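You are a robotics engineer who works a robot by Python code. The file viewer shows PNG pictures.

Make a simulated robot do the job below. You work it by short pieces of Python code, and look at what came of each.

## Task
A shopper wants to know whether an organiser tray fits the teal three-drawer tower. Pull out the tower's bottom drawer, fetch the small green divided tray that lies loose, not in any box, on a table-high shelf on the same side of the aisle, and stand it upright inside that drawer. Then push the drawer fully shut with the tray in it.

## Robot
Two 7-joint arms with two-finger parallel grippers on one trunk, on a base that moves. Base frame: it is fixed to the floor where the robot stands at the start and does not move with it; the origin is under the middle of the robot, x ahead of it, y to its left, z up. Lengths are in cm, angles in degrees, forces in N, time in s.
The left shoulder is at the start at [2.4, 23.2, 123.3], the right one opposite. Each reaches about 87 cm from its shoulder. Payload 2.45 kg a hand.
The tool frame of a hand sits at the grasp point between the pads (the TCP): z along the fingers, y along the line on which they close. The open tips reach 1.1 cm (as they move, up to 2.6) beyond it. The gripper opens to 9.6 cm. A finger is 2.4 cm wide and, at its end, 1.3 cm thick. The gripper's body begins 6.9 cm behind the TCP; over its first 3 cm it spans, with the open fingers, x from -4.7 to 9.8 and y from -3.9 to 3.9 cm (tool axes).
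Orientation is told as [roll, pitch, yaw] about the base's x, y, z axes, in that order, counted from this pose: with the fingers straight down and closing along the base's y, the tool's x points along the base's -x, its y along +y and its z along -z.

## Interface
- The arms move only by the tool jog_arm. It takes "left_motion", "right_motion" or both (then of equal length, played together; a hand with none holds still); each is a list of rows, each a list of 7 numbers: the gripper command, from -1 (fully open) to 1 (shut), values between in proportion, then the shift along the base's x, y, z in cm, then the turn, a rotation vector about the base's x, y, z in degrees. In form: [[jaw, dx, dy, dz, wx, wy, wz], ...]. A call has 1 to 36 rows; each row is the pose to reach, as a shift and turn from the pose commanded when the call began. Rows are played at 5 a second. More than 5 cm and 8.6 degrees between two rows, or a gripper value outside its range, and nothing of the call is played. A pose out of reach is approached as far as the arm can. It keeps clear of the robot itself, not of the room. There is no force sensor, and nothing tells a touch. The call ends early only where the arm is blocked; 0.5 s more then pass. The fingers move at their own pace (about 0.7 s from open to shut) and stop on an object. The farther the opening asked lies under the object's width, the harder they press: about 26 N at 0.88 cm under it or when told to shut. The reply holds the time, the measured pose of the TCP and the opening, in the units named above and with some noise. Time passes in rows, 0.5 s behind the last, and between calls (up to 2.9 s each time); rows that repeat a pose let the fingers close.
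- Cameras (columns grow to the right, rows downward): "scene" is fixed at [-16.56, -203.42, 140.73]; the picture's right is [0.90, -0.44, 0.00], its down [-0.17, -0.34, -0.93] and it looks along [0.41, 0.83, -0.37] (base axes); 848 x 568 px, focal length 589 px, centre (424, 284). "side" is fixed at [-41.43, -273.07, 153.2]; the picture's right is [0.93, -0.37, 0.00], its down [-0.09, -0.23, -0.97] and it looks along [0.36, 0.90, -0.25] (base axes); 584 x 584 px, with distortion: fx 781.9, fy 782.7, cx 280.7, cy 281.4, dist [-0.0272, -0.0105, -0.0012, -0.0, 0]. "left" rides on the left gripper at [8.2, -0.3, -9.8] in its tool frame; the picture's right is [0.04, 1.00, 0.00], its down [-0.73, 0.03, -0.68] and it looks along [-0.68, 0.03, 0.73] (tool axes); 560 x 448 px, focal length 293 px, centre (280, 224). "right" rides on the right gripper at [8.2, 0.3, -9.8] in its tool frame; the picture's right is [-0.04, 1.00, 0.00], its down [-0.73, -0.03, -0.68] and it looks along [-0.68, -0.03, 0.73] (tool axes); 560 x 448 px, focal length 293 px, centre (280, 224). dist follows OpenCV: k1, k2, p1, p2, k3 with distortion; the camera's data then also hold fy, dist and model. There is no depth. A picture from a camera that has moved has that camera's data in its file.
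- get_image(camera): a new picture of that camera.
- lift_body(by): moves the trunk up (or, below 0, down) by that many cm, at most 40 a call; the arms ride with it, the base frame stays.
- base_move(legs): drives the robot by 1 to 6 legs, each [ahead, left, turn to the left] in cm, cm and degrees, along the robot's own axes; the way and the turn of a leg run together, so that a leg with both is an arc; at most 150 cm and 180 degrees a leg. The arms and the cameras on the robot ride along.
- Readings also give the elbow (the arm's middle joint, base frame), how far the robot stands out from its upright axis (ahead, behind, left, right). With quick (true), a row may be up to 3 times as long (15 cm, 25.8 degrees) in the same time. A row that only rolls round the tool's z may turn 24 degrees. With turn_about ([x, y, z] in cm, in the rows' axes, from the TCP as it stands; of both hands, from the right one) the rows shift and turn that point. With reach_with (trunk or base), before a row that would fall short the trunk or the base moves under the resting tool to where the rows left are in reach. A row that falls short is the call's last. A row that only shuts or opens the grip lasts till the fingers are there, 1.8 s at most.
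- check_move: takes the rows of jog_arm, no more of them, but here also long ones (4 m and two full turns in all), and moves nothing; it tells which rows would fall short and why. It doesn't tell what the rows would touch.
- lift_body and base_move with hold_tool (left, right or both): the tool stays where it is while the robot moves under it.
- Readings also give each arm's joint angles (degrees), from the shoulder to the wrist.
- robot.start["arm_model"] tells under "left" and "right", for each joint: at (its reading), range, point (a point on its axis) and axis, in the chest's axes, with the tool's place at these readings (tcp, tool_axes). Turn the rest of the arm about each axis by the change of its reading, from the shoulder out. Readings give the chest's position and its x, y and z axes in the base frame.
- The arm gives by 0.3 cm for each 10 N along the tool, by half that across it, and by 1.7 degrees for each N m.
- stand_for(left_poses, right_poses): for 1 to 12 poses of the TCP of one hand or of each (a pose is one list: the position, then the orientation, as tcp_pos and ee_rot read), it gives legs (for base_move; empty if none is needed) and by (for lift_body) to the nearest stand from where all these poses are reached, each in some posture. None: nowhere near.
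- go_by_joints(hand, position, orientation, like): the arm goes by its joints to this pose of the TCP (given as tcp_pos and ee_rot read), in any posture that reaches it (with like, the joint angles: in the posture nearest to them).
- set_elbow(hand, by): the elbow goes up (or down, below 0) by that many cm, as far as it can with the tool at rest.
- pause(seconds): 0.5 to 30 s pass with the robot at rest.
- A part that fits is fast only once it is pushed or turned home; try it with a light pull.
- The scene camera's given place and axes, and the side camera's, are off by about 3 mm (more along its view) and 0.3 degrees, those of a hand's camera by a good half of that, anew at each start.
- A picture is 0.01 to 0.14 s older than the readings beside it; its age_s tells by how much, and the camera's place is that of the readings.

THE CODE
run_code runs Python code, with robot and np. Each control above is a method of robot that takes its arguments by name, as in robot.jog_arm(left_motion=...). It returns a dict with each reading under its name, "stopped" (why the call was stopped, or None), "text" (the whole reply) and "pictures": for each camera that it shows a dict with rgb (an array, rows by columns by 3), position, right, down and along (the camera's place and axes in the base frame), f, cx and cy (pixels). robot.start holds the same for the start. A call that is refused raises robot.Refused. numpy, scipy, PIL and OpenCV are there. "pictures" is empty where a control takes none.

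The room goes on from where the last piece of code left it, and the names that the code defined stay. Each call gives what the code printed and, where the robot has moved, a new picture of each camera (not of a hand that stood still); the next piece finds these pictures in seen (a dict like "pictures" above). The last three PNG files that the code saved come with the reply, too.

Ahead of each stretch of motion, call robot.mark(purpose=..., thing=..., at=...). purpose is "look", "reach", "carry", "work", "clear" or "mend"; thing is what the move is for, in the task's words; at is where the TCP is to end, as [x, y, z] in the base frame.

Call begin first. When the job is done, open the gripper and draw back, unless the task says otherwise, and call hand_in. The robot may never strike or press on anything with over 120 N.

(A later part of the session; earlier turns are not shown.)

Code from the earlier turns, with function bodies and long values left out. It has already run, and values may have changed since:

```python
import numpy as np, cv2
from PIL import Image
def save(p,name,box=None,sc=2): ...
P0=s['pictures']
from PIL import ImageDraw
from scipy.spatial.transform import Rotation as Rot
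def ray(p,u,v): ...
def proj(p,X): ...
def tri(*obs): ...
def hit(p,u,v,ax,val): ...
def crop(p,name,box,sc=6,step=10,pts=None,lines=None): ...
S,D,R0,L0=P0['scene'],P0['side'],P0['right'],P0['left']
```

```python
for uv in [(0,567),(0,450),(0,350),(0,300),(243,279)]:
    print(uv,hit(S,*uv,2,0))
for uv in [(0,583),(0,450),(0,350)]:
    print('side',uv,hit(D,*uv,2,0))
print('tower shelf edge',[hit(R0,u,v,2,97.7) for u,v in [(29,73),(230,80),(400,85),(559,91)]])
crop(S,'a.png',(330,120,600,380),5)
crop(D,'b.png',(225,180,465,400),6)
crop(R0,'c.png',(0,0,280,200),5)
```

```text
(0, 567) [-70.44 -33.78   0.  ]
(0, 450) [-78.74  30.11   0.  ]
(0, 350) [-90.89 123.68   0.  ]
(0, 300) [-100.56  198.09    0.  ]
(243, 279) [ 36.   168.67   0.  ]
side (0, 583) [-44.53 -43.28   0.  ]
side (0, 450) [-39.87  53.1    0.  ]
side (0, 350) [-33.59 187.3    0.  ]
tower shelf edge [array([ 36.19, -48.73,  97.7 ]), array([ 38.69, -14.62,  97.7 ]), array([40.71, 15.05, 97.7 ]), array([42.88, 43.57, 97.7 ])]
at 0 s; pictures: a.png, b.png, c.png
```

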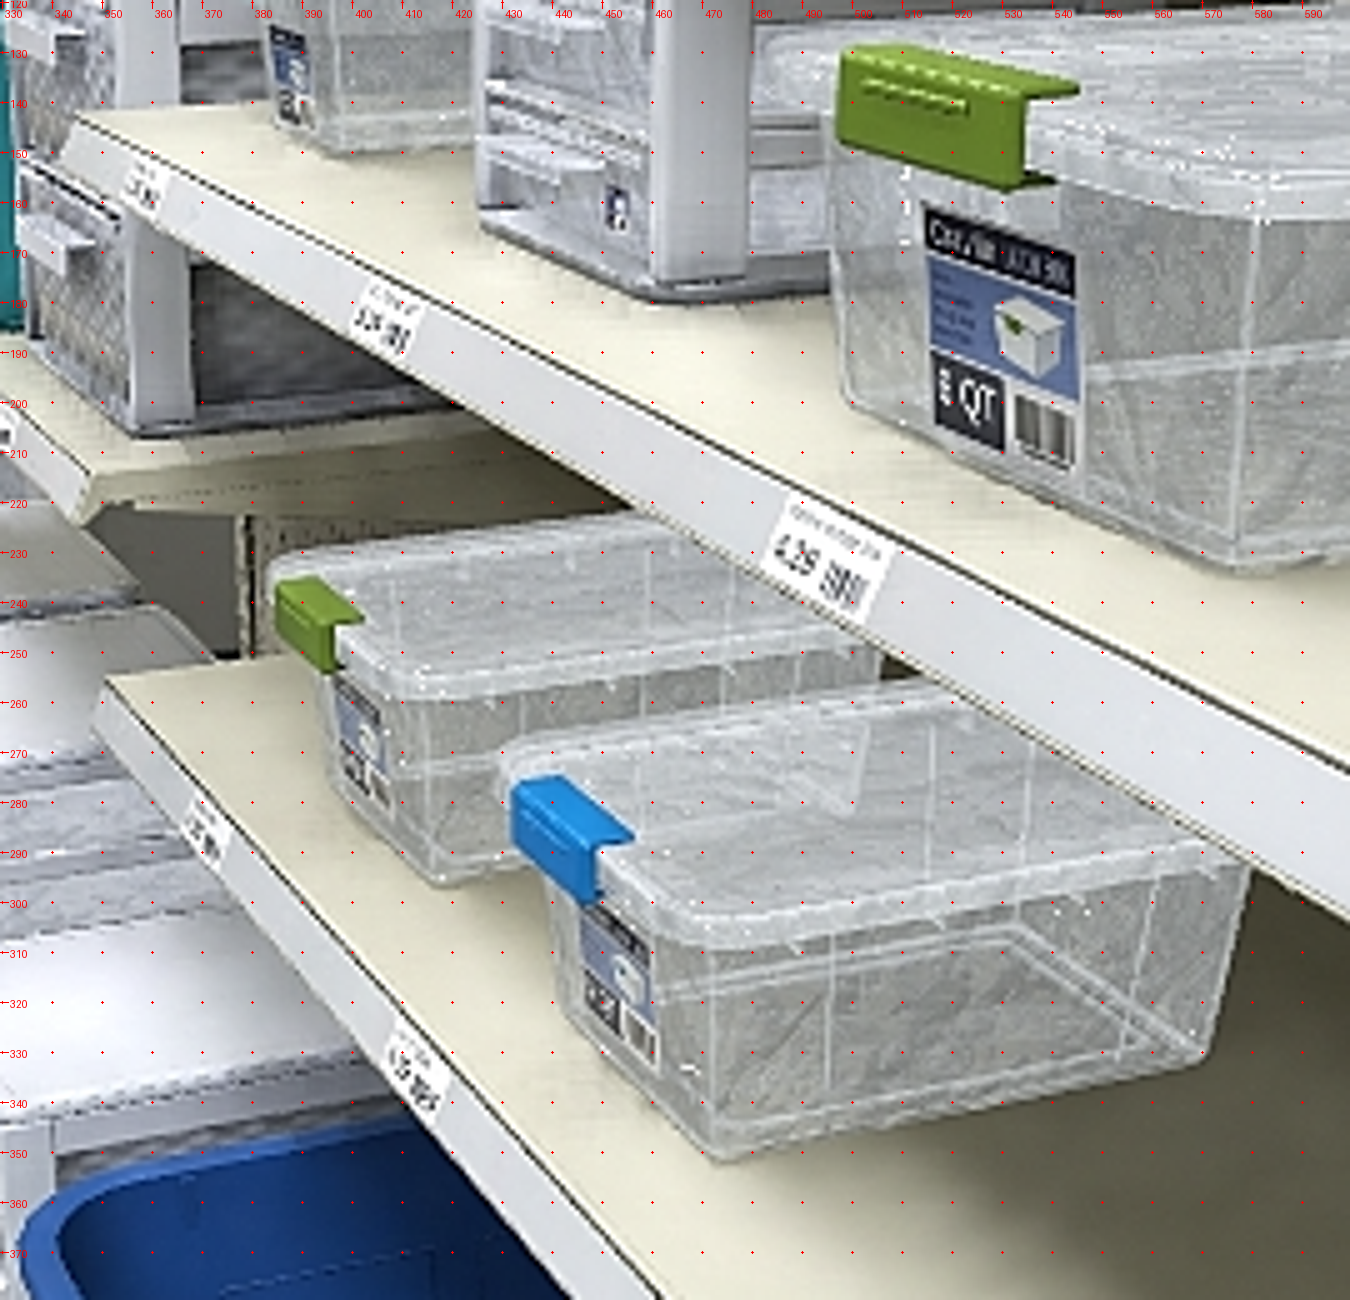

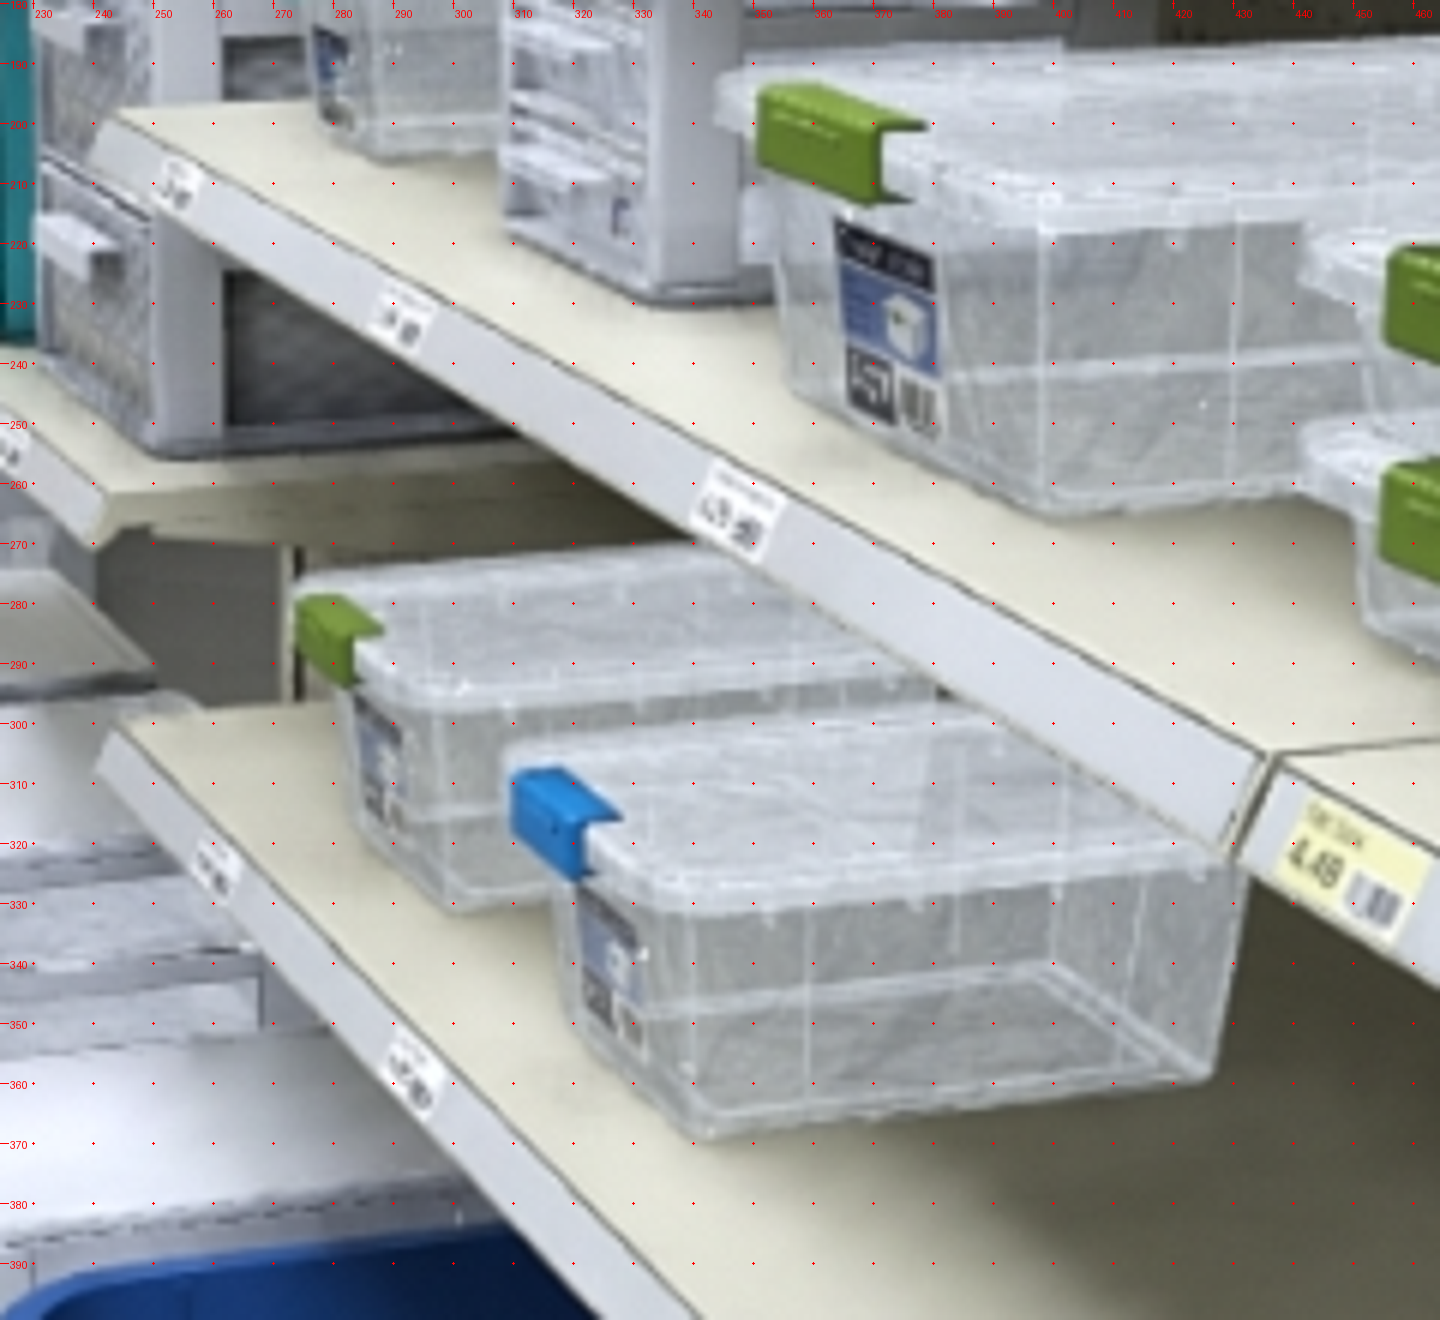

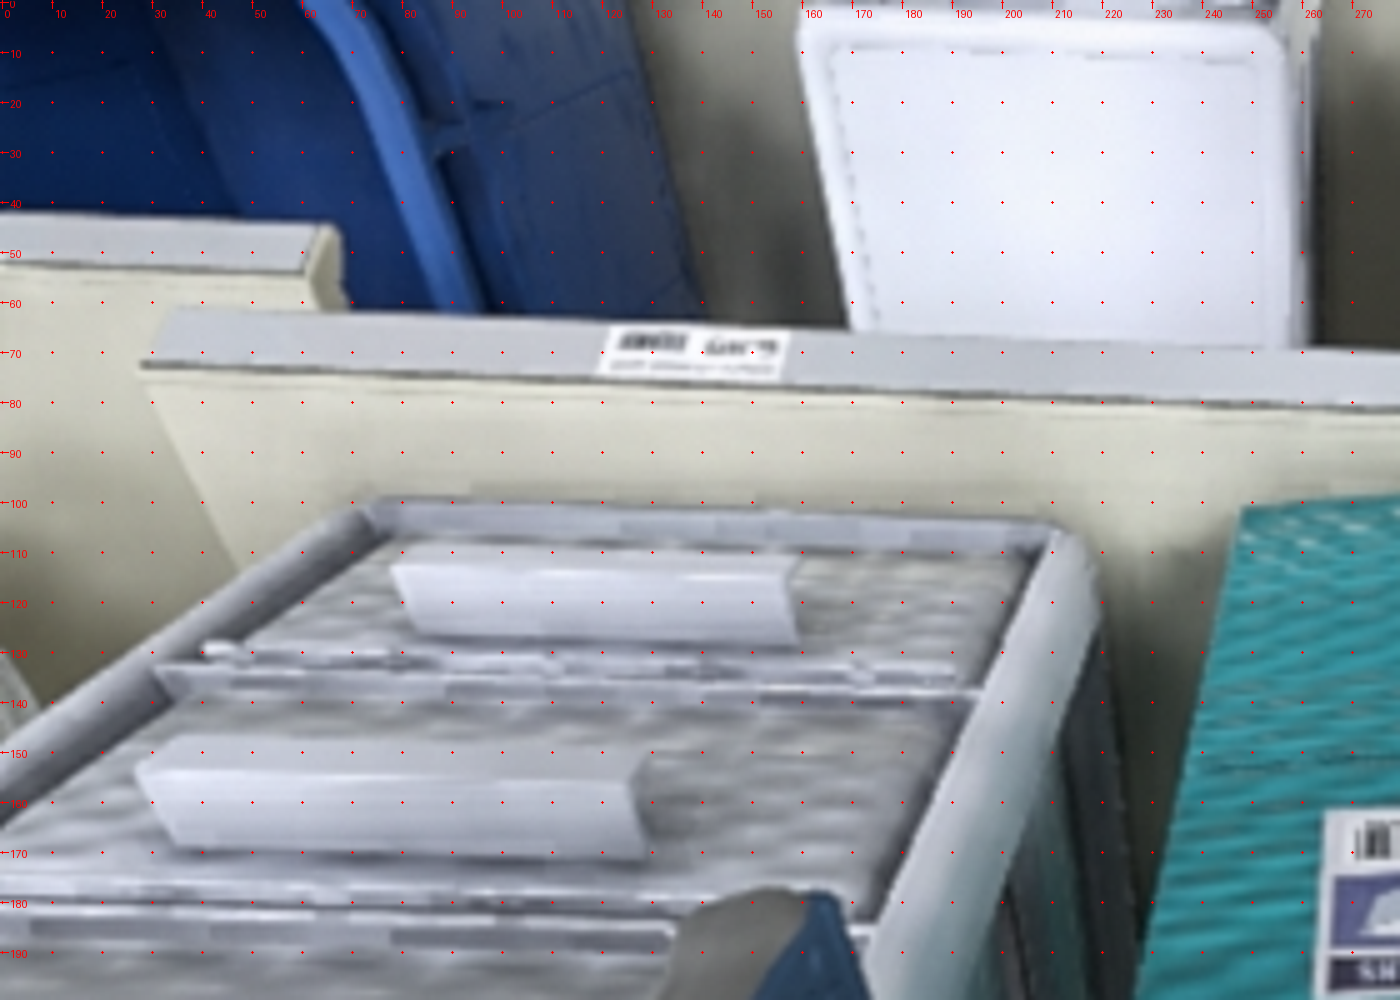

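```python
from scipy.optimize import least_squares
def adj(p,d):
    q=dict(p);Rm=Rot.from_rotvec(np.radians(d[3:6])).as_matrix()
    q['position']=np.array(p['position'])+d[:3]
    for k in('right','down','along'): q[k]=Rm@np.array(p[k])
    return q
free={
'h1tf-':{'S':(305.5,137),'D':(205,190),'R':(334,121)},
'h1tf+':{'S':(299.5,131.5),'D':(199.5,185.5),'R':(421,123)},
'h1bf-':{'S':(305.5,143.5),'D':(205,196.5),'R':(332,112)},
'h1bf+':{'S':(299.5,138),'D':(199.5,191.5),'R':(414,114)},
'h1root-':{'S':(311,136.5),'D':(210.5,190),'R':(332,134)},
'h2tf-':{'S':(301.5,79),'D':(204,137.5),'R':(364,211)},
'h2tf+':{'S':(295,76),'D':(198,135),'R':(497,214)},
'twb-':{'S':(328,185),'D':(224.5,235.5),'R':(248,101.5)},
'seam1':{'S':(324,126),'D':(223.5,182),'R':(236.5,153.5)},
'seam2':{'S':(320,65),'D':(222.5,126.5),'R':(213,270)},
'lab1':{'S':(316.5,93),'D':(218,152),'R':(262.5,199.5)},
'lab2':{'S':(318,116.5),'D':(218.5,173),'R':(264.5,161.5)},
'lab3':{'S':(308.5,91.5),'D':(210.5,150),'R':(350.5,196.5)},
'trT':{'S':(662,455),'D':(458,422)},
'trDb':{'S':(713,444),'D':(498,418.5)},
'latchg':{'S':(545.5,137),'D':(379,200.3)},
'latchb':{'S':(456.5,286.5),'D':(328,315.7)},
'latchg2':{'S':(402.3,243),'D':(288.5,284.5)},
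'label':{'S':(514,160.5),'D':(363.5,215.5)},
'label2':{'S':(544.5,169.5),'D':(380,222.3)},
}
base={'S':S,'D':D,'R':R0}
names=list(free)
X0=np.array([tri(*[(base[c],*uv) for c,uv in free[n].items()])[0] for n in names])
def shelfpt(g,s,z,dd=0):
    psi=np.radians(g[2]);ex=np.array([np.cos(psi),np.sin(psi),0]);ey=np.array([-np.sin(psi),np.cos(psi),0])
    return np.array([g[0],g[1],0])+s*ey+dd*ex+[0,0,z]
def res(x):
    cams={c:adj(base[c],x[i*6:i*6+6]) for i,c in enumerate('SDR')}
    g=x[18:26];X=x[26:].reshape(-1,3);r=[]
    for i,(sp,sa) in enumerate([(0.4,0.3),(0.4,0.3),(0.2,0.2)]):
        r+=list(x[i*6:i*6+3]/sp)+list(x[i*6+3:i*6+6]/sa)
    for n,Xn in zip(names,X):
        for c,uv in free[n].items(): r+=list((proj(cams[c],Xn)[0]-uv)/0.7)
    W=g[3]
    st=[(0.2,g[4],0,{'S':(348.5,213.5),'D':(242.5,261.5),'R':(28,72.3)}),(W-0.2,g[4],0,{'S':(279,151.5),'D':(175,204)}),
        (-0.4,g[5],0,{'S':(351,255),'D':(244.3,300),'R':(61,54)}),(-W+0.4,g[5],0,{'D':(426,485)}),
        (-0.4,g[6],g[7],{'S':(345,142),'D':(244,198)}),(-W+0.4,g[6],g[7],{'S':(690,319),'D':(435.5,305.3)})]
    for s_,z,dd,ob in st:
        for c,uv in ob.items(): r+=list((proj(cams[c],shelfpt(g,s_,z,dd))[0]-uv)/0.7)
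    for c,z,dd,uvs,s0,s1 in [('S',g[5],0,[(570,498),(606,538),(461,378)],0,-110),('R',g[5],0,[(0,51.5)],0,-20),('R',g[4],0,[(230,80),(400,85),(559,91)],0,90)]:
        a,b=proj(cams[c],[shelfpt(g,s0,z,dd),shelfpt(g,s1,z,dd)]);n=np.array([a[1]-b[1],b[0]-a[0]]);n/=np.linalg.norm(n)
        r+=[n@(np.array(uv)-a)/0.7 for uv in uvs]
    r.append(g[7]/3)
    return np.array(r)
x0=np.r_[np.zeros(18),36,-49.3,-3.8,122,97.7,85,118,0,X0.ravel()]
sol=least_squares(res,x0,loss='soft_l1');x=sol.x
print(np.round(x[:18].reshape(3,6),2));G=x[18:26];print('shelf',G.round(2))
for n,Xn in zip(names,x[26:].reshape(-1,3)):print(n,Xn.round(2))
print(np.round(res(x),1))
dS,dD,dR=x[:6],x[6:12],x[12:18]
Sa,Da,Ra=adj(S,dS),adj(D,dD),adj(R0,dR)
```

```text
[[ 0.01 -0.06 -0.06  0.42  0.22 -0.22]
 [ 0.22  0.    0.03 -0.08  0.15 -0.13]
 [-0.05  0.01  0.01 -0.02 -0.25 -0.13]]
shelf [ 3.6220e+01 -4.9490e+01 -4.4100e+00  1.2178e+02  9.7400e+01  8.5470e+01
  1.1755e+02  1.0000e-01]
h1tf- [ 40.08   1.36 113.04]
h1tf+ [ 40.91  13.28 113.16]
h1bf- [ 39.81   1.37 110.68]
h1bf+ [ 40.61  13.   110.89]
h1root- [ 41.99   1.24 112.99]
h2tf- [ 40.1    1.46 132.03]
h2tf+ [ 40.93  13.43 132.12]
twb- [ 42.46 -11.91  98.27]
seam1 [ 42.19 -11.9  117.41]
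seam2 [ 42.5  -11.9  136.35]
lab1 [ 41.91  -7.98 127.61]
lab2 [ 41.8   -8.05 120.21]
lab3 [ 41.95   1.26 127.56]
trT [  40.39 -159.8    90.19]
trDb [  48.57 -161.16   90.05]
latchg [  33.4  -139.37  129.75]
latchb [  36.06 -111.56   97.92]
latchg2 [ 37.85 -82.5   98.26]
label [  34.85 -130.4   125.17]
label2 [  34.21 -138.59  125.23]
[ 0.  -0.2 -0.2  1.4  0.7 -0.7  0.5  0.   0.1 -0.3  0.5 -0.4 -0.3  0.1
  0.  -0.1 -1.2 -0.7  1.5 -1.6  2.   0.1  0.1 -0.9  0.  -0.  -0.1  0.1
 -0.   0.   1.2 -0.9  1.2  0.1  0.1 -0.7 -0.1  0.  -0.7  0.2 -0.   0.2
  1.4 -1.1  1.4 -0.   0.1 -0.9  0.6 -1.6  1.4 -0.2  0.1 -0.5 -0.2  0.4
 -0.1 -0.2 -0.   0.1 -0.1 -0.5  0.1  0.6 -0.  -0.  -1.2  0.9 -1.   0.3
 -0.1  0.9 -0.2 -0.4  0.   0.9 -0.   0.1 -0.   0.2  0.  -0.2 -0.   0.
 -0.2  0.3 -0.4  0.  -0.   0.2  0.1  0.3 -0.1 -0.3 -0.   0.   0.1 -0.1
 -0.2  0.2  0.  -0.  -0.   0.   0.   0.1 -0.  -0.1 -0.2  0.2  0.3 -0.2
 -0.1  0.   0.1 -0.   0.  -0.1 -0.   0.1 -0.   0.2  0.  -0.3 -0.5  2.
  0.5  1.  -1.  -0.1 -1.5  0.1 -1.2 -0.5 -0.1  0.8 -0.6 -0.6  0.8  0.2
 -0.2 -0.3  0.   0.6 -1.8 -0.2  0.  -0.2  0.4  0.2 -0.2 -0.1  0.5  0.4
  0.5 -1.2 -0.9  0. ]
at 0 s; pictures: none, as the robot has not moved
```

```python
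print('bottom near front',hit(Sa,631,519,2,85.5),hit(Da,428,459.5,2,85.5))
print('bottom near back',hit(Sa,730,497,2,85.5),hit(Da,506,451.5,2,85.5))
print('bottom far front',hit(Sa,587,471,2,85.5),hit(Da,408,437,2,85.5))
zr=90.5
for n,uv in dict(T=(662,455),divb=(713,444),divf=(609,466),cross=(687,480),far1=(600,435.5),far2=(675,419.5),back1=(700,426),back2=(738,457),near1=(645,493.5),near2=(735,472.5),front1=(587,448),front2=(620,488)).items():
    print(n,hit(Sa,*uv,2,zr))
# tower: side plane
psi=np.radians(G[2]);EX=np.array([np.cos(psi),np.sin(psi),0]);EY=np.array([-np.sin(psi),np.cos(psi),0]);EZ=np.array([0,0,1.])
def hitp(p,u,v,P,n):
    o,d=ray(p,u,v);return (o+d*((np.array(P)-o)@n)/(d@n)).round(2)
print('tower back',hitp(Sa,437,50,[42.4,-11.9,0],EY),hitp(Da,332,115,[42.4,-11.9,0],EY))
print('tower top',hitp(Da,224,64,[42.4,-11.9,0],EY))
print('tower left bottom',hit(Ra,458,108,2,98.3),'seam',hit(Ra,519,162,2,117.4))
print('front arc',[hit(Ra,u,v,2,117.4) for u,v in [(236.5,153.5),(300,150),(350,149),(400,150),(450,153.5),(500,160)]])
print('front arc2',[hit(Ra,u,v,2,136.4) for u,v in [(213,270),(260,266),(320,263.5),(390,263),(500,266),(559,269)]])
print('left cam', hit(L0,216,222,2,97.4),hit(L0,380,237,2,97.4),hit(L0,218,205,2,97.4),hit(L0,214,0,2,97.4),hit(L0,480,130,2,97.4))
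print('upper shelf above tower',hitp(Da,172,20,shelfpt(G,121.6,0),EY))
crop(D,'a.png',(0,0,300,260),4,20)
crop(L0,'b.png',(0,0,560,448),2,20)
```

```text
bottom near front [  32.36 -163.12   85.5 ] [  32.18 -162.82   85.5 ]
bottom near back [  46.86 -166.09   85.5 ] [  47.36 -165.72   85.5 ]
bottom far front [  33.57 -153.53   85.5 ] [  33.6  -153.39   85.5 ]
T [  40.01 -160.08   90.5 ]
divb [  47.99 -161.53   90.5 ]
divf [  32.21 -158.59   90.5 ]
cross [  38.98 -165.03   90.5 ]
far1 [  35.66 -153.09   90.5 ]
far2 [  47.97 -155.1    90.5 ]
back1 [  49.86 -157.85   90.5 ]
back2 [  48.57 -164.91   90.5 ]
near1 [  32.51 -164.43   90.5 ]
near2 [  45.53 -166.79   90.5 ]
front1 [  32.18 -154.42   90.5 ]
front2 [  30.51 -162.33   90.5 ]
tower back [ 82.48 -14.99 140.4 ] [ 82.66 -15.   139.8 ]
tower top [ 43.44 -11.98 157.32]
tower left bottom [45.26 26.37 98.3 ] seam [ 45.02  26.02 117.4 ]
front arc [array([ 42.11, -11.88, 117.4 ]), array([ 41.95,  -3.52, 117.4 ]), array([ 42.09,   3.  , 117.4 ]), array([ 42.51,   9.54, 117.4 ]), array([ 43.31,  16.26, 117.4 ]), array([ 44.59,  23.31, 117.4 ])]
front arc2 [array([ 42.43, -11.88, 136.4 ]), array([ 42.07,  -7.83, 136.4 ]), array([ 41.96,  -2.82, 136.4 ]), array([ 42.15,   2.99, 136.4 ]), array([ 42.95,  12.32, 136.4 ]), array([ 43.58,  17.52, 136.4 ])]
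left cam [88.27 22.39 97.4 ] [91.48 60.58 97.4 ] [83.31 23.34 97.4 ] [48.21 26.38 97.4 ] [64.48 70.78 97.4 ]
upper shelf above tower [ 47.45  71.6  176.86]
at 0 s; pictures: a.png, b.png
```

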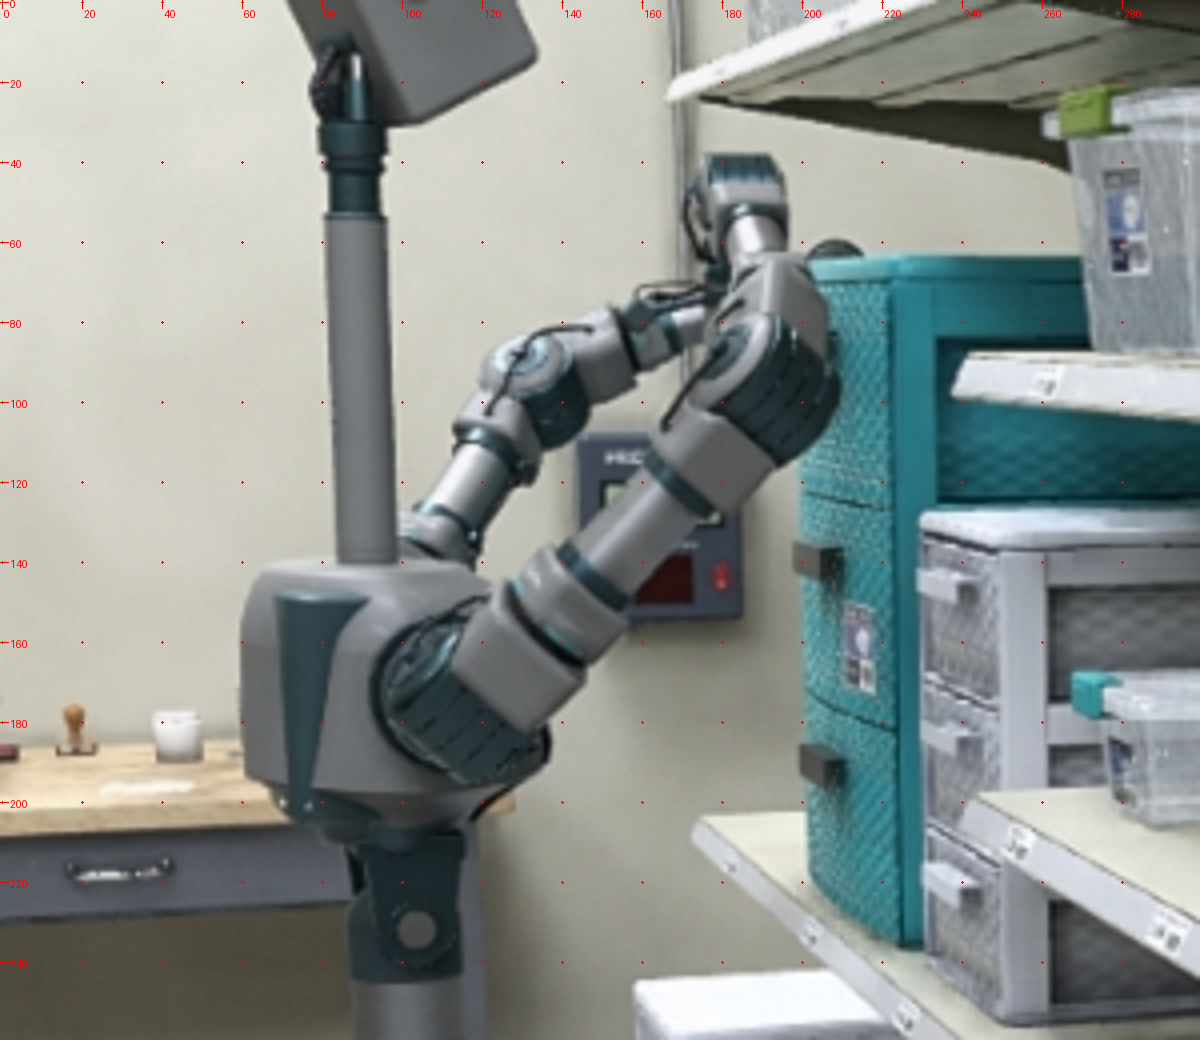

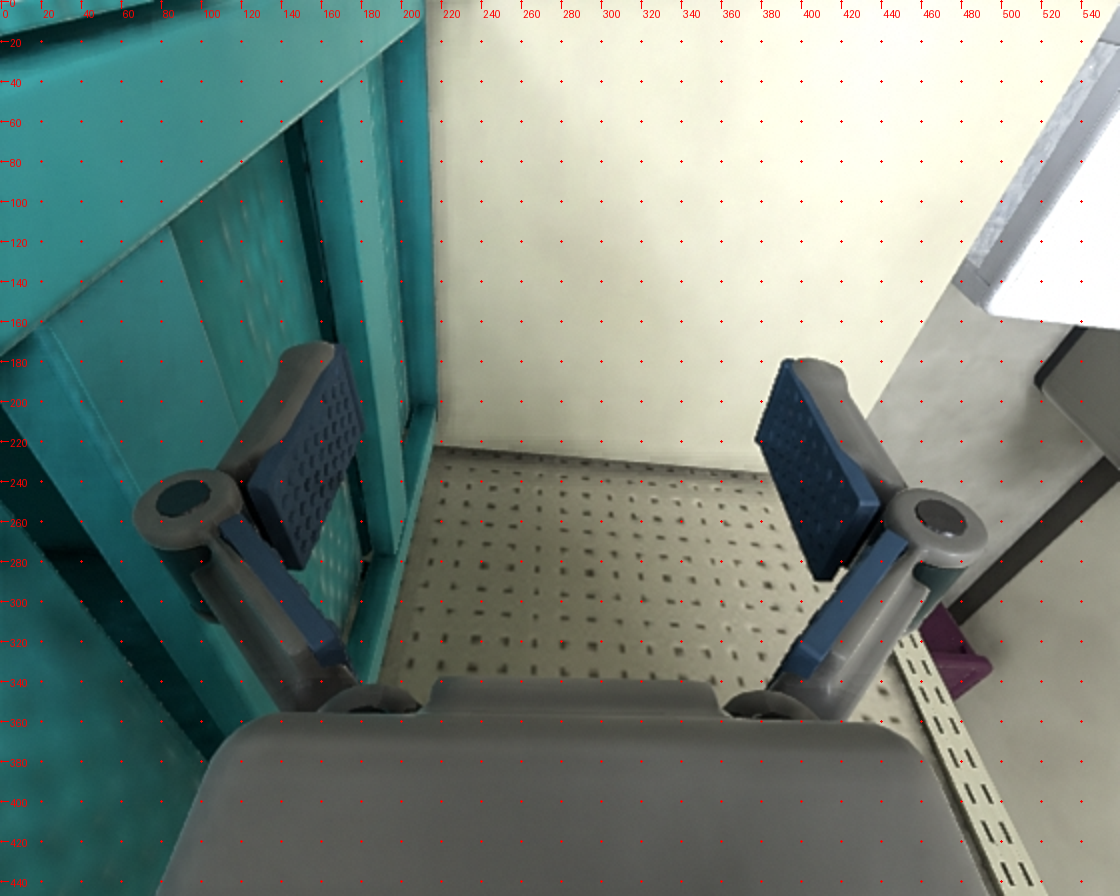

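```python
AM=robot.start['arm_model']
def fk(h,q):
    m=AM[h];Rm=np.eye(3);t=np.zeros(3);pts=[];axs=[]
    for i in range(7):
        p=np.array(m['point'][i]);a=np.array(m['axis'][i]);a=a/np.linalg.norm(a)
        pts.append(Rm@p+t);axs.append(Rm@a)
        Ri=Rot.from_rotvec(a*np.radians(q[i]-m['at'][i])).as_matrix()
        t=t+Rm@(p-Ri@p);Rm=Rm@Ri
    return Rm@np.array(m['tcp'])+t,Rm@np.array(m['tool_axes']).T,np.array(pts),np.array(axs)
RD=np.diag([-1.,1,-1])
def rpy2R(e): return Rot.from_euler('xyz',e,degrees=True).as_matrix()@RD
def R2rpy(Rm): return Rot.from_matrix(Rm@RD).as_euler('xyz',degrees=True)
def Rz(a): return Rot.from_euler('z',a,degrees=True).as_matrix()
def mkR(z,x):
    z=np.array(z,float);z/=np.linalg.norm(z);x=np.array(x,float);x-=z*(x@z);x/=np.linalg.norm(x)
    return np.stack([x,np.cross(z,x),z],1)
def chest_of(r): return np.array(r['chest position']),np.array(r['chest axes']).T
def ik(h,P,Rm,ch,q0,w=0.02):
    c,C=ch;Pc=C.T@(np.array(P)-c);Rc=C.T@Rm;rg=np.array(AM[h]['range'])
    def f(q):
        p,R_,_,_=fk(h,q)
        return np.r_[p-Pc,np.degrees(Rot.from_matrix(R_@Rc.T).as_rotvec())*0.5,w*(q-q0)*0.1]
    so=least_squares(f,np.clip(q0,rg[:,0]+.1,rg[:,1]-.1),bounds=(rg[:,0],rg[:,1]))
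    pts=fk(h,so.x)[2]@C.T+c
    return so.x,np.linalg.norm(so.fun[:6]),pts
for h in('left','right'):
    p,R_,pts,ax=fk(h,np.zeros(7));print(h,p.round(1),R_.round(2),pts.round(1),ax.round(2),sep='\n')
r=robot.check_move(left_motion=[[-1,-10,0,0,0,0,0],[-1,-10,0,-20,0,-45,0]])
print(r)
```

```text
left
[  1.9  23.2 -86.5]
[[-1. -0.  0.]
 [-0.  1.  0.]
 [-0.  0. -1.]]
[[  1.6  16.    0.1]
 [  1.6  23.1   0.1]
 [  1.6  23.1 -10.1]
 [  4.7  23.1 -34.2]
 [  1.7  23.1 -44.3]
 [  1.8  23.2 -65.9]
 [  1.8  23.2 -71.4]]
[[ 0. -1. -0.]
 [ 1. -0.  0.]
 [-0. -0.  1.]
 [ 0. -1. -0.]
 [-0. -0.  1.]
 [ 0. -1. -0.]
 [-0. -0.  1.]]
right
[  1.9 -23.3 -86.6]
[[-1. -0.  0.]
 [-0.  1.  0.]
 [-0.  0. -1.]]
[[  1.6 -16.3   0.1]
 [  1.6 -23.4   0.1]
 [  1.6 -23.4 -10.2]
 [  4.7 -23.4 -34.2]
 [  1.7 -23.3 -44.4]
 [  1.8 -23.3 -65.9]
 [  1.8 -23.3 -71.4]]
[[ 0. -1. -0.]
 [-1. -0. -0.]
 [ 0.  0. -1.]
 [ 0. -1. -0.]
 [ 0.  0. -1.]
 [ 0. -1. -0.]
 [ 0.  0. -1.]]
{'stopped': None, 'text': 'every row is in reach', 'every row is in reach': '', 'pictures': {}}
at 0 s; pictures: scene, side
```

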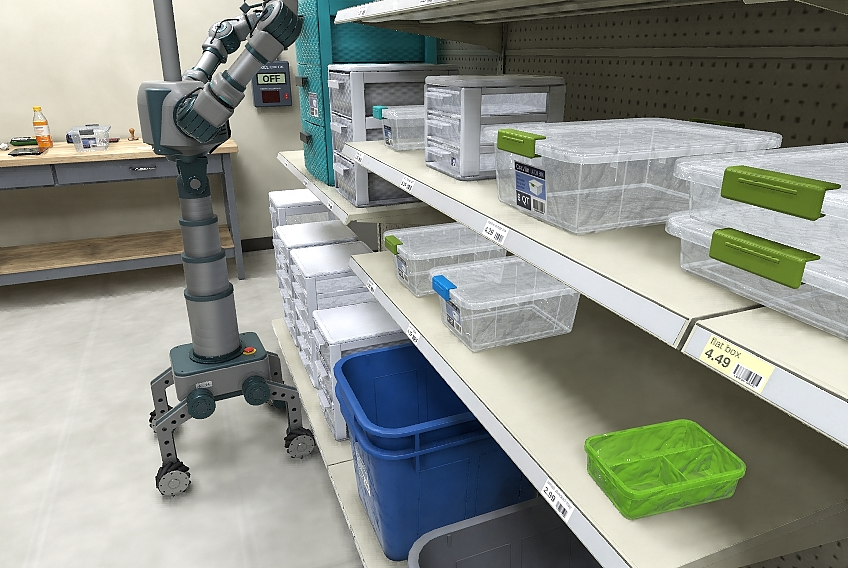

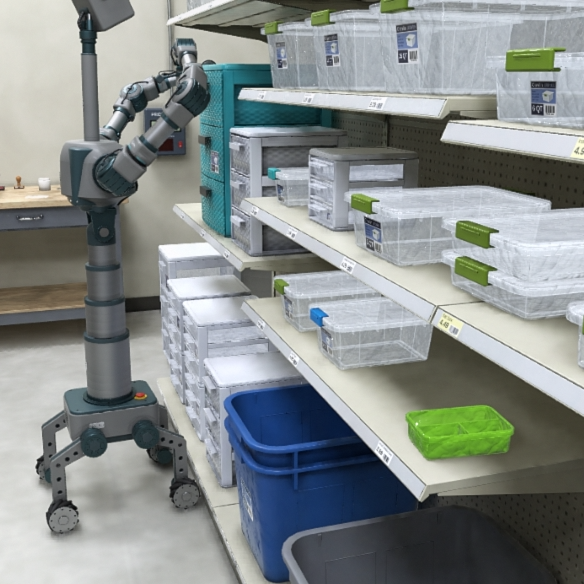

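```python
CH0=chest_of(robot.start)
# chest relative to the base
def chest_at(bx,by,hd,lift=0):
    c=np.array([0.94,-0.37,123.27+lift]);C=Rot.from_euler('y',1.3,degrees=True).as_matrix()
    return Rz(hd)@c+[bx,by,0],Rz(hd)@C
def family(h,P,Rm,ch,n=60,seed=0):
    rg=np.array(AM[h]['range']);rs=np.random.RandomState(seed);out=[]
    for i in range(n):
        q,e,pts=ik(h,P,Rm,ch,rs.uniform(rg[:,0],rg[:,1]))
        if e<0.2: out.append((q,pts[3]))
    out.sort(key=lambda a:(np.sign(a[0][5]),a[1][2]))
    return out
ch=chest_at(0,0,0)
for nm,xx in(('cam left',[0,1,0]),('cam right',[0,-1,0])):
    print(nm)
    for q,el in family('left',[62,8,112],mkR([1,0,0],xx),ch,24): print(q.round(0),el.round(0))
th=np.radians(37)
Rt=mkR([np.sin(th),0,-np.cos(th)],[1,0,0])
print('right tray')
for q,el in family('right',[58,-20,90],Rt,ch,30): print(q.round(0),el.round(0))
```

```text
cam left
[ 24.  -5. -21. 110. -30. -48. -65.] [18. 19. 93.]
[ 26.   1. -27. 110. -31. -52. -57.] [20. 22. 93.]
[ 19. -23.  -8. 110. -24. -39. -91.] [15.  9. 94.]
[ 19. -23.  -8. 110. -24. -39. -91.] [15.  9. 94.]
[ 19. -23.  -8. 110. -24. -39. -91.] [15.  9. 94.]
[ 19. -23.  -8. 110. -24. -39. -91.] [15.  9. 94.]
[ 40.  19. -48. 110. -29. -64. -31.] [25. 32. 99.]
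[ 56.  29. -68. 110. -23. -72. -13.] [ 29.  37. 106.]
[ 64.  31. -77. 110. -21. -75.  -6.] [ 30.  38. 110.]
[ 67.  31. -81. 110. -20. -76.  -3.] [ 31.  38. 111.]
[ 22.  -9. -18. 110. 151.  45. 109.] [17. 16. 93.]
[ 28.   4. -29. 110. 149.  53. 127.] [20. 23. 94.]
[ 45.  23. -54. 110. 153.  67. 155.] [ 26.  34. 101.]
cam right
[ 23.  -6. -21. 110. -30. -47. 114.] [18. 18. 93.]
[ 19. -23.  -8. 110. -23. -39.  89.] [15.  9. 94.]
[ 19. -23.  -8. 110. -24. -39.  89.] [15.  9. 94.]
[ 19. -23.  -8. 110. -24. -39.  89.] [15.  9. 94.]
[ 32.  10. -36. 110. -30. -57. 135.] [22. 27. 95.]
[ 62.  30. -75. 110. -21. -74. 172.] [ 30.  38. 109.]
[  80.   32.  -96.  110.  -15.  -79. -172.] [ 33.  38. 117.]
[  80.   32.  -96.  110.  -15.  -79. -172.] [ 33.  38. 117.]
[ 119.    8. -147.  110.    9.  -82. -124.] [ 34.  26. 137.]
[ 22. -10. -18. 110. 151.  45. -71.] [17. 16. 93.]
[ 24.  -5. -22. 110. 150.  48. -64.] [18. 19. 93.]
[ 30.   8. -33. 110. 149.  56. -48.] [21. 26. 95.]
[ 30.   8. -33. 110. 149.  56. -48.] [21. 26. 95.]
right tray
[  22.    2.   -8.  102.   -1.  -85. -172.] [ 17. -24.  92.]
[ 21. -13.   5. 102. -11. -84. 172.] [ 17. -16.  93.]
[  24.   11.  -17.  102.    6.  -85. -161.] [ 18. -30.  93.]
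[  25.   15.  -21.  102.    9.  -84. -157.] [ 19. -32.  94.]
[ 23. -23.  15. 102. -18. -81. 161.] [ 17. -11.  95.]
[ 23. -23.  15. 102. -18. -81. 161.] [ 17. -11.  95.]
[  36.   31.  -41.  102.   21.  -79. -138.] [ 22. -40.  99.]
[  51.   41.  -65.  102.   30.  -72. -122.] [ 25. -44. 106.]
[  54.   42.  -69.  102.   31.  -70. -120.] [ 25. -44. 108.]
[  74.   44.  -95.  102.   37.  -61. -105.] [ 28. -45. 115.]
[ 23. -20.  12. 102. 164.  82. -16.] [ 17. -12.  94.]
[ 23. -20.  12. 102. 164.  82. -16.] [ 17. -12.  94.]
[ 23. -20.  12. 102. 164.  82. -16.] [ 17. -12.  94.]
[ 23. -23.  15. 102. 162.  81. -19.] [ 17. -11.  95.]
[  30.   24.  -31.  102. -164.   82.   34.] [ 20. -36.  97.]
[  30.   24.  -31.  102. -164.   82.   34.] [ 20. -36.  97.]
[  35.   31.  -41.  102. -159.   79.   42.] [ 22. -40.  99.]
[  37.   33.  -44.  102. -158.   78.   44.] [ 22. -40. 100.]
[  48.   39.  -60.  102. -152.   73.   55.] [ 24. -43. 105.]
[  64.   43.  -82.  102. -146.   66.   68.] [ 27. -45. 111.]
at 0 s; pictures: none, as the robot has not moved
```

```python
def rows_path(P0_,R0_,way,jaws,lin=4.0,ang=7.5,nmin=1):
    """way: list of (P,R); straight segments; rows relative to start"""
    rows=[];Pp,Rp=np.array(P0_,float),R0_
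    for (P,Rm),j in zip(way,jaws):
        P=np.array(P,float);rv=Rot.from_matrix(Rm@Rp.T).as_rotvec()
        n=max(nmin,int(np.ceil(np.linalg.norm(P-Pp)/lin)),int(np.ceil(np.degrees(np.linalg.norm(rv))/ang)))
        for k in range(1,n+1):
            Pk=Pp+(P-Pp)*k/n;Rk=Rot.from_rotvec(rv*k/n).as_matrix()@Rp
            rows.append([float(j)]+list(map(float,Pk-P0_))+list(map(float,np.degrees(Rot.from_matrix(Rk@R0_.T).as_rotvec()))))
        Pp,Rp=P,Rm
    return rows
def pose(r,h): return np.array(r[h+'_tcp_pos'],float),rpy2R(r[h+'_ee_rot'])
st=robot.start
PL,RL=pose(st,'left');PR,RR=pose(st,'right')
for nm,xx in(('cam left',[0,1,0]),('cam right',[0,-1,0])):
    rw=rows_path(PL,RL,[([62,8,112],mkR([1,0,0],xx))],[-1])
    print(nm,len(rw),robot.check_move(left_motion=rw)['text'])
for yw in (100,-100):
    Rm=Rz(yw)@RR
    rw=rows_path(PR,RR,[((PR+np.array([45,-28,100]))/2,Rm),([45,-28,100],Rt)],[-1,-1])
    print(yw,len(rw),robot.check_move(right_motion=rw)['text'])
def jline(h,q0,q1,ch,n=10):
    for t in np.linspace(0,1,n+1):
        q=np.array(q0)+(np.array(q1)-q0)*t;p,R_,pts,_=fk(h,q)
        print(' ',(ch[1]@p+ch[0]).round(0),'elbow',(ch[1]@pts[3]+ch[0]).round(0),'z',R_[:,2].round(1))
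q0=np.array(st['left_joint angles'])
for q1 in ([56,29,-68,110,-23,-72,-13],[30,8,-33,110,149,56,-48],[45,23,-54,110,153,67,155],[32,10,-36,110,-30,-57,135]):
    print(q1);jline('left',q0,q1,ch,6)
```

```text
cam left 16 left hand would fall short: row 12, 13, 14, 15, 16 (row 12: joint 1, 2 at its end (1 is at the shoulder); short by 1.4 cm and 4.0 degrees; another posture of the arm reaches the last pose; with reach_with the robot looks for a place from which the rows are in reach)
cam right 16 left hand would fall short: row 13, 14, 15, 16 (row 13: joint 1, 7 at its end (1 is at the shoulder); short by 1.5 cm and 5.0 degrees; another posture of the arm reaches the last pose; with reach_with the robot looks for a place from which the rows are in reach)
100 26 right hand would fall short: row 11, 12, 13, 14, 15, 16, 17, 18, 19, 20, 21, 22, 23, 24, 25, 26 (row 11: joint 6, 7 at its end (1 is at the shoulder); short by 0.7 cm and 3.0 degrees; another posture of the arm reaches the last pose; with reach_with the robot looks for a place from which the rows are in reach)
-100 26 every row is in reach
[56, 29, -68, 110, -23, -72, -13]
  [ 51.  34. 137.] elbow [ 22.  40. 146.] z [ 0.  0. -1.]
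  [ 44.  59. 133.] elbow [ 13.  49. 143.] z [ 0.1  0.3 -1. ]
  [ 36.  73. 120.] elbow [  7.  55. 134.] z [-0.   0.5 -0.9]
  [ 36.  74. 105.] elbow [  6.  57. 122.] z [-0.   0.6 -0.8]
  [47. 63. 94.] elbow [ 11.  54. 112.] z [ 0.3  0.6 -0.7]
  [61. 38. 97.] elbow [ 20.  47. 106.] z [ 0.7  0.5 -0.5]
  [ 62.   8. 112.] elbow [ 29.  37. 106.] z [ 1. -0.  0.]
[30, 8, -33, 110, 149, 56, -48]
  [ 51.  34. 137.] elbow [ 22.  40. 146.] z [ 0.  0. -1.]
  [ 52.  49. 132.] elbow [ 13.  51. 141.] z [ 0.4 -0.3 -0.9]
  [ 53.  57. 124.] elbow [  7.  56. 130.] z [ 0.8 -0.4 -0.5]
  [ 56.  58. 113.] elbow [  5.  56. 116.] z [ 1.  -0.3 -0.1]
  [ 60.  48. 106.] elbow [  8.  50. 104.] z [ 1.  -0.1  0.1]
  [ 64.  30. 105.] elbow [14. 40. 96.] z [1.  0.1 0.1]
  [ 62.   8. 112.] elbow [21. 26. 95.] z [1. 0. 0.]
[45, 23, -54, 110, 153, 67, 155]
  [ 51.  34. 137.] elbow [ 22.  40. 146.] z [ 0.  0. -1.]
  [ 53.  49. 134.] elbow [ 13.  50. 142.] z [ 0.5 -0.2 -0.9]
  [ 54.  58. 126.] elbow [  7.  56. 132.] z [ 0.8 -0.3 -0.5]
  [ 57.  59. 117.] elbow [  6.  57. 120.] z [ 1.  -0.2 -0.2]
  [ 62.  49. 109.] elbow [ 10.  53. 109.] z [ 1.  -0.   0.1]
  [ 66.  30. 107.] elbow [ 18.  45. 102.] z [1.  0.  0.1]
  [ 62.   8. 112.] elbow [ 26.  34. 101.] z [ 1. -0.  0.]
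[32, 10, -36, 110, -30, -57, 135]
  [ 51.  34. 137.] elbow [ 22.  40. 146.] z [ 0.  0. -1.]
  [ 46.  59. 130.] elbow [ 13.  50. 141.] z [ 0.1  0.2 -1. ]
  [ 39.  73. 116.] elbow [  7.  56. 130.] z [ 0.1  0.4 -0.9]
  [39. 73. 99.] elbow [  5.  56. 116.] z [ 0.1  0.5 -0.9]
  [48. 59. 88.] elbow [  8.  51. 104.] z [ 0.4  0.5 -0.8]
  [60. 35. 92.] elbow [15. 40. 97.] z [ 0.8  0.3 -0.5]
  [ 62.   7. 112.] elbow [22. 27. 95.] z [ 1. -0.  0.]
at 0 s; pictures: scene, side
```

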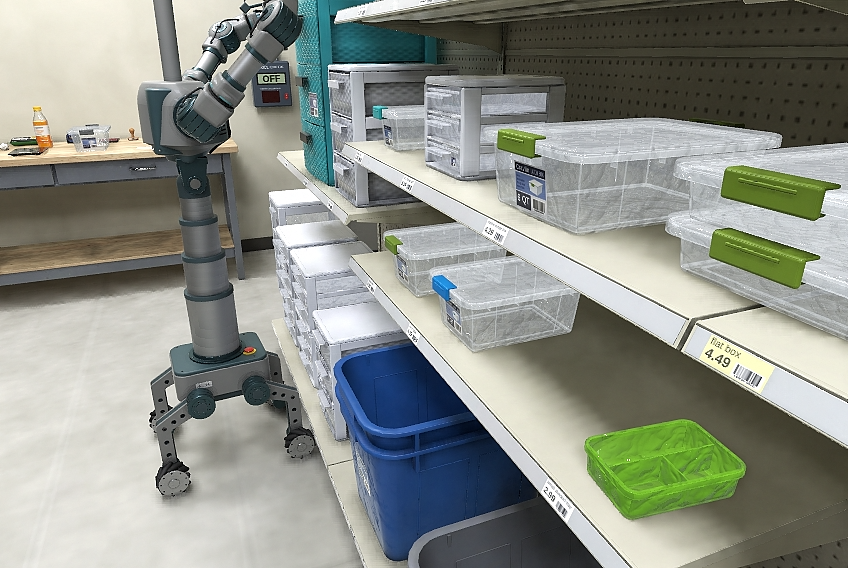

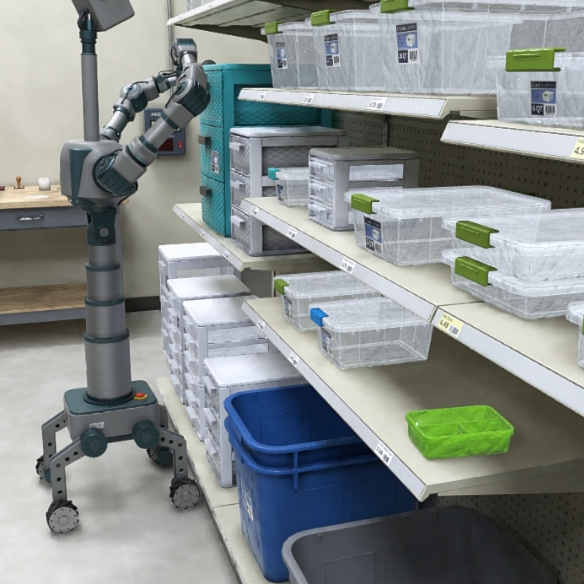

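```python
def show(r):
    print(r['text'])
robot.mark(purpose='reach',thing="the teal tower's bottom drawer handle",at=[39.5,7.4,111.9])
r=robot.base_move(legs=[[-38,6,-4.7]])
show(r);r1=r;P1=r['pictures'];print(list(P1))
```

```text
clock: 3.0
left_tcp_pos: [16.36, 38.6, 136.3]
left_ee_rot: [-0.1, 0.1, -4.5]
left_opening: 9.59
left_joint angles: [-35.5, 146.0, 48.9, 59.1, 128.8, -107.1, 15.1]
left_elbow: [-12.6, 46.09, 145.95]
right_tcp_pos: [-7.61, -0.57, 142.18]
right_ee_rot: [0.1, 0.0, -4.5]
right_opening: 9.62
right_joint angles: [137.4, 21.6, -77.8, 88.3, -43.3, 115.1, -97.3]
right_elbow: [-15.69, -27.61, 147.71]
trunk travel left (down, up): [-40.0, 16.7]
robot x, y, heading: [-37.75, 7.43, -4.7]
stands out: [56.2, 29.7, 48.5, 40.1]
chest position: [-36.98, 7.61, 123.28]
chest axes: [[0.9965, -0.08, -0.0223], [0.08, 0.9968, -0.0013], [0.0223, -0.0005, 0.9998]]
[]
at 3 s; pictures: scene, right, left, side
```

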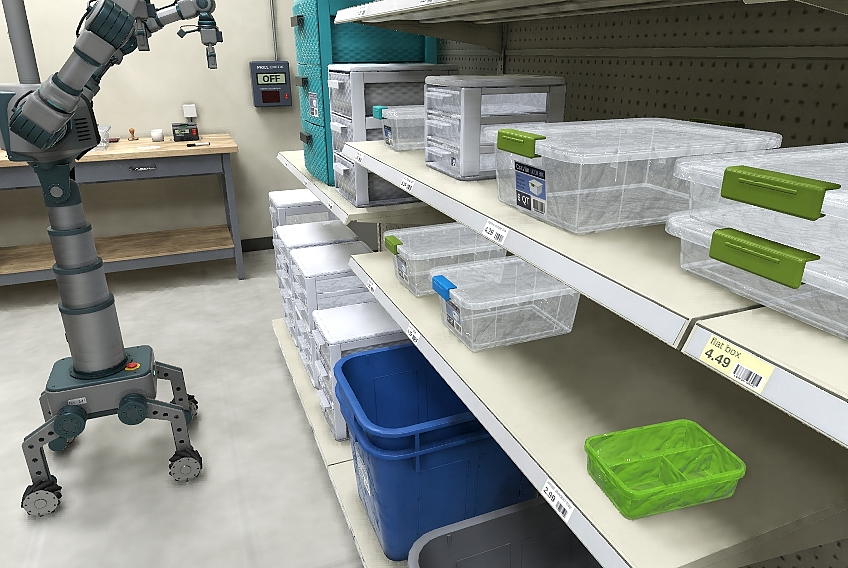

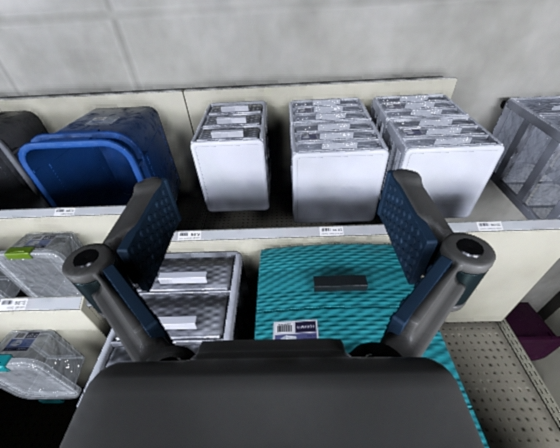

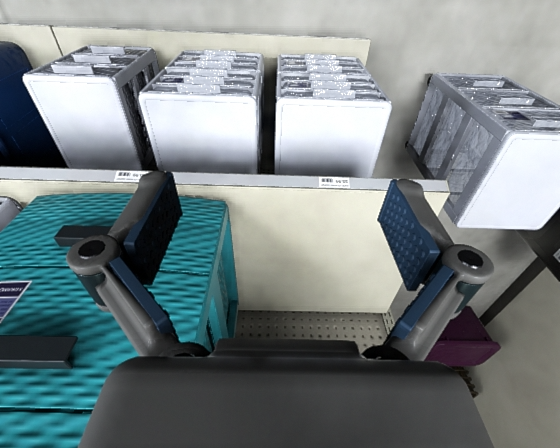

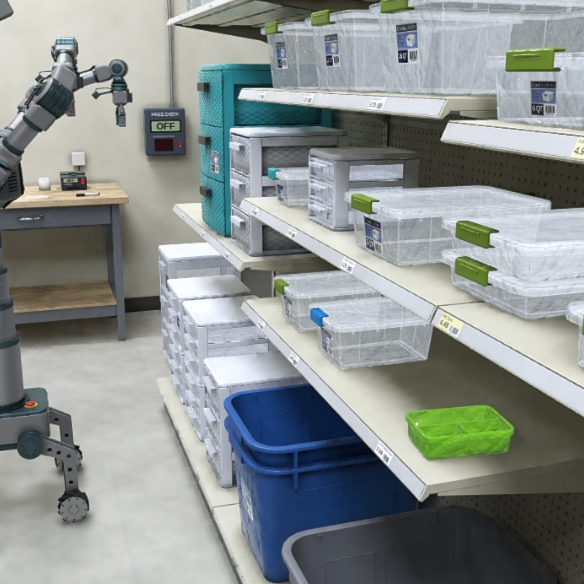

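```python
P1=dict(seen)
crop(P1['right'],'a.png',(240,220,420,345),7)
crop(P1['left'],'b.png',(0,170,240,400),5)
crop(P1['side'],'c.png',(30,30,150,140),10)
```

```text
at 3 s; pictures: a.png, b.png, c.png
```

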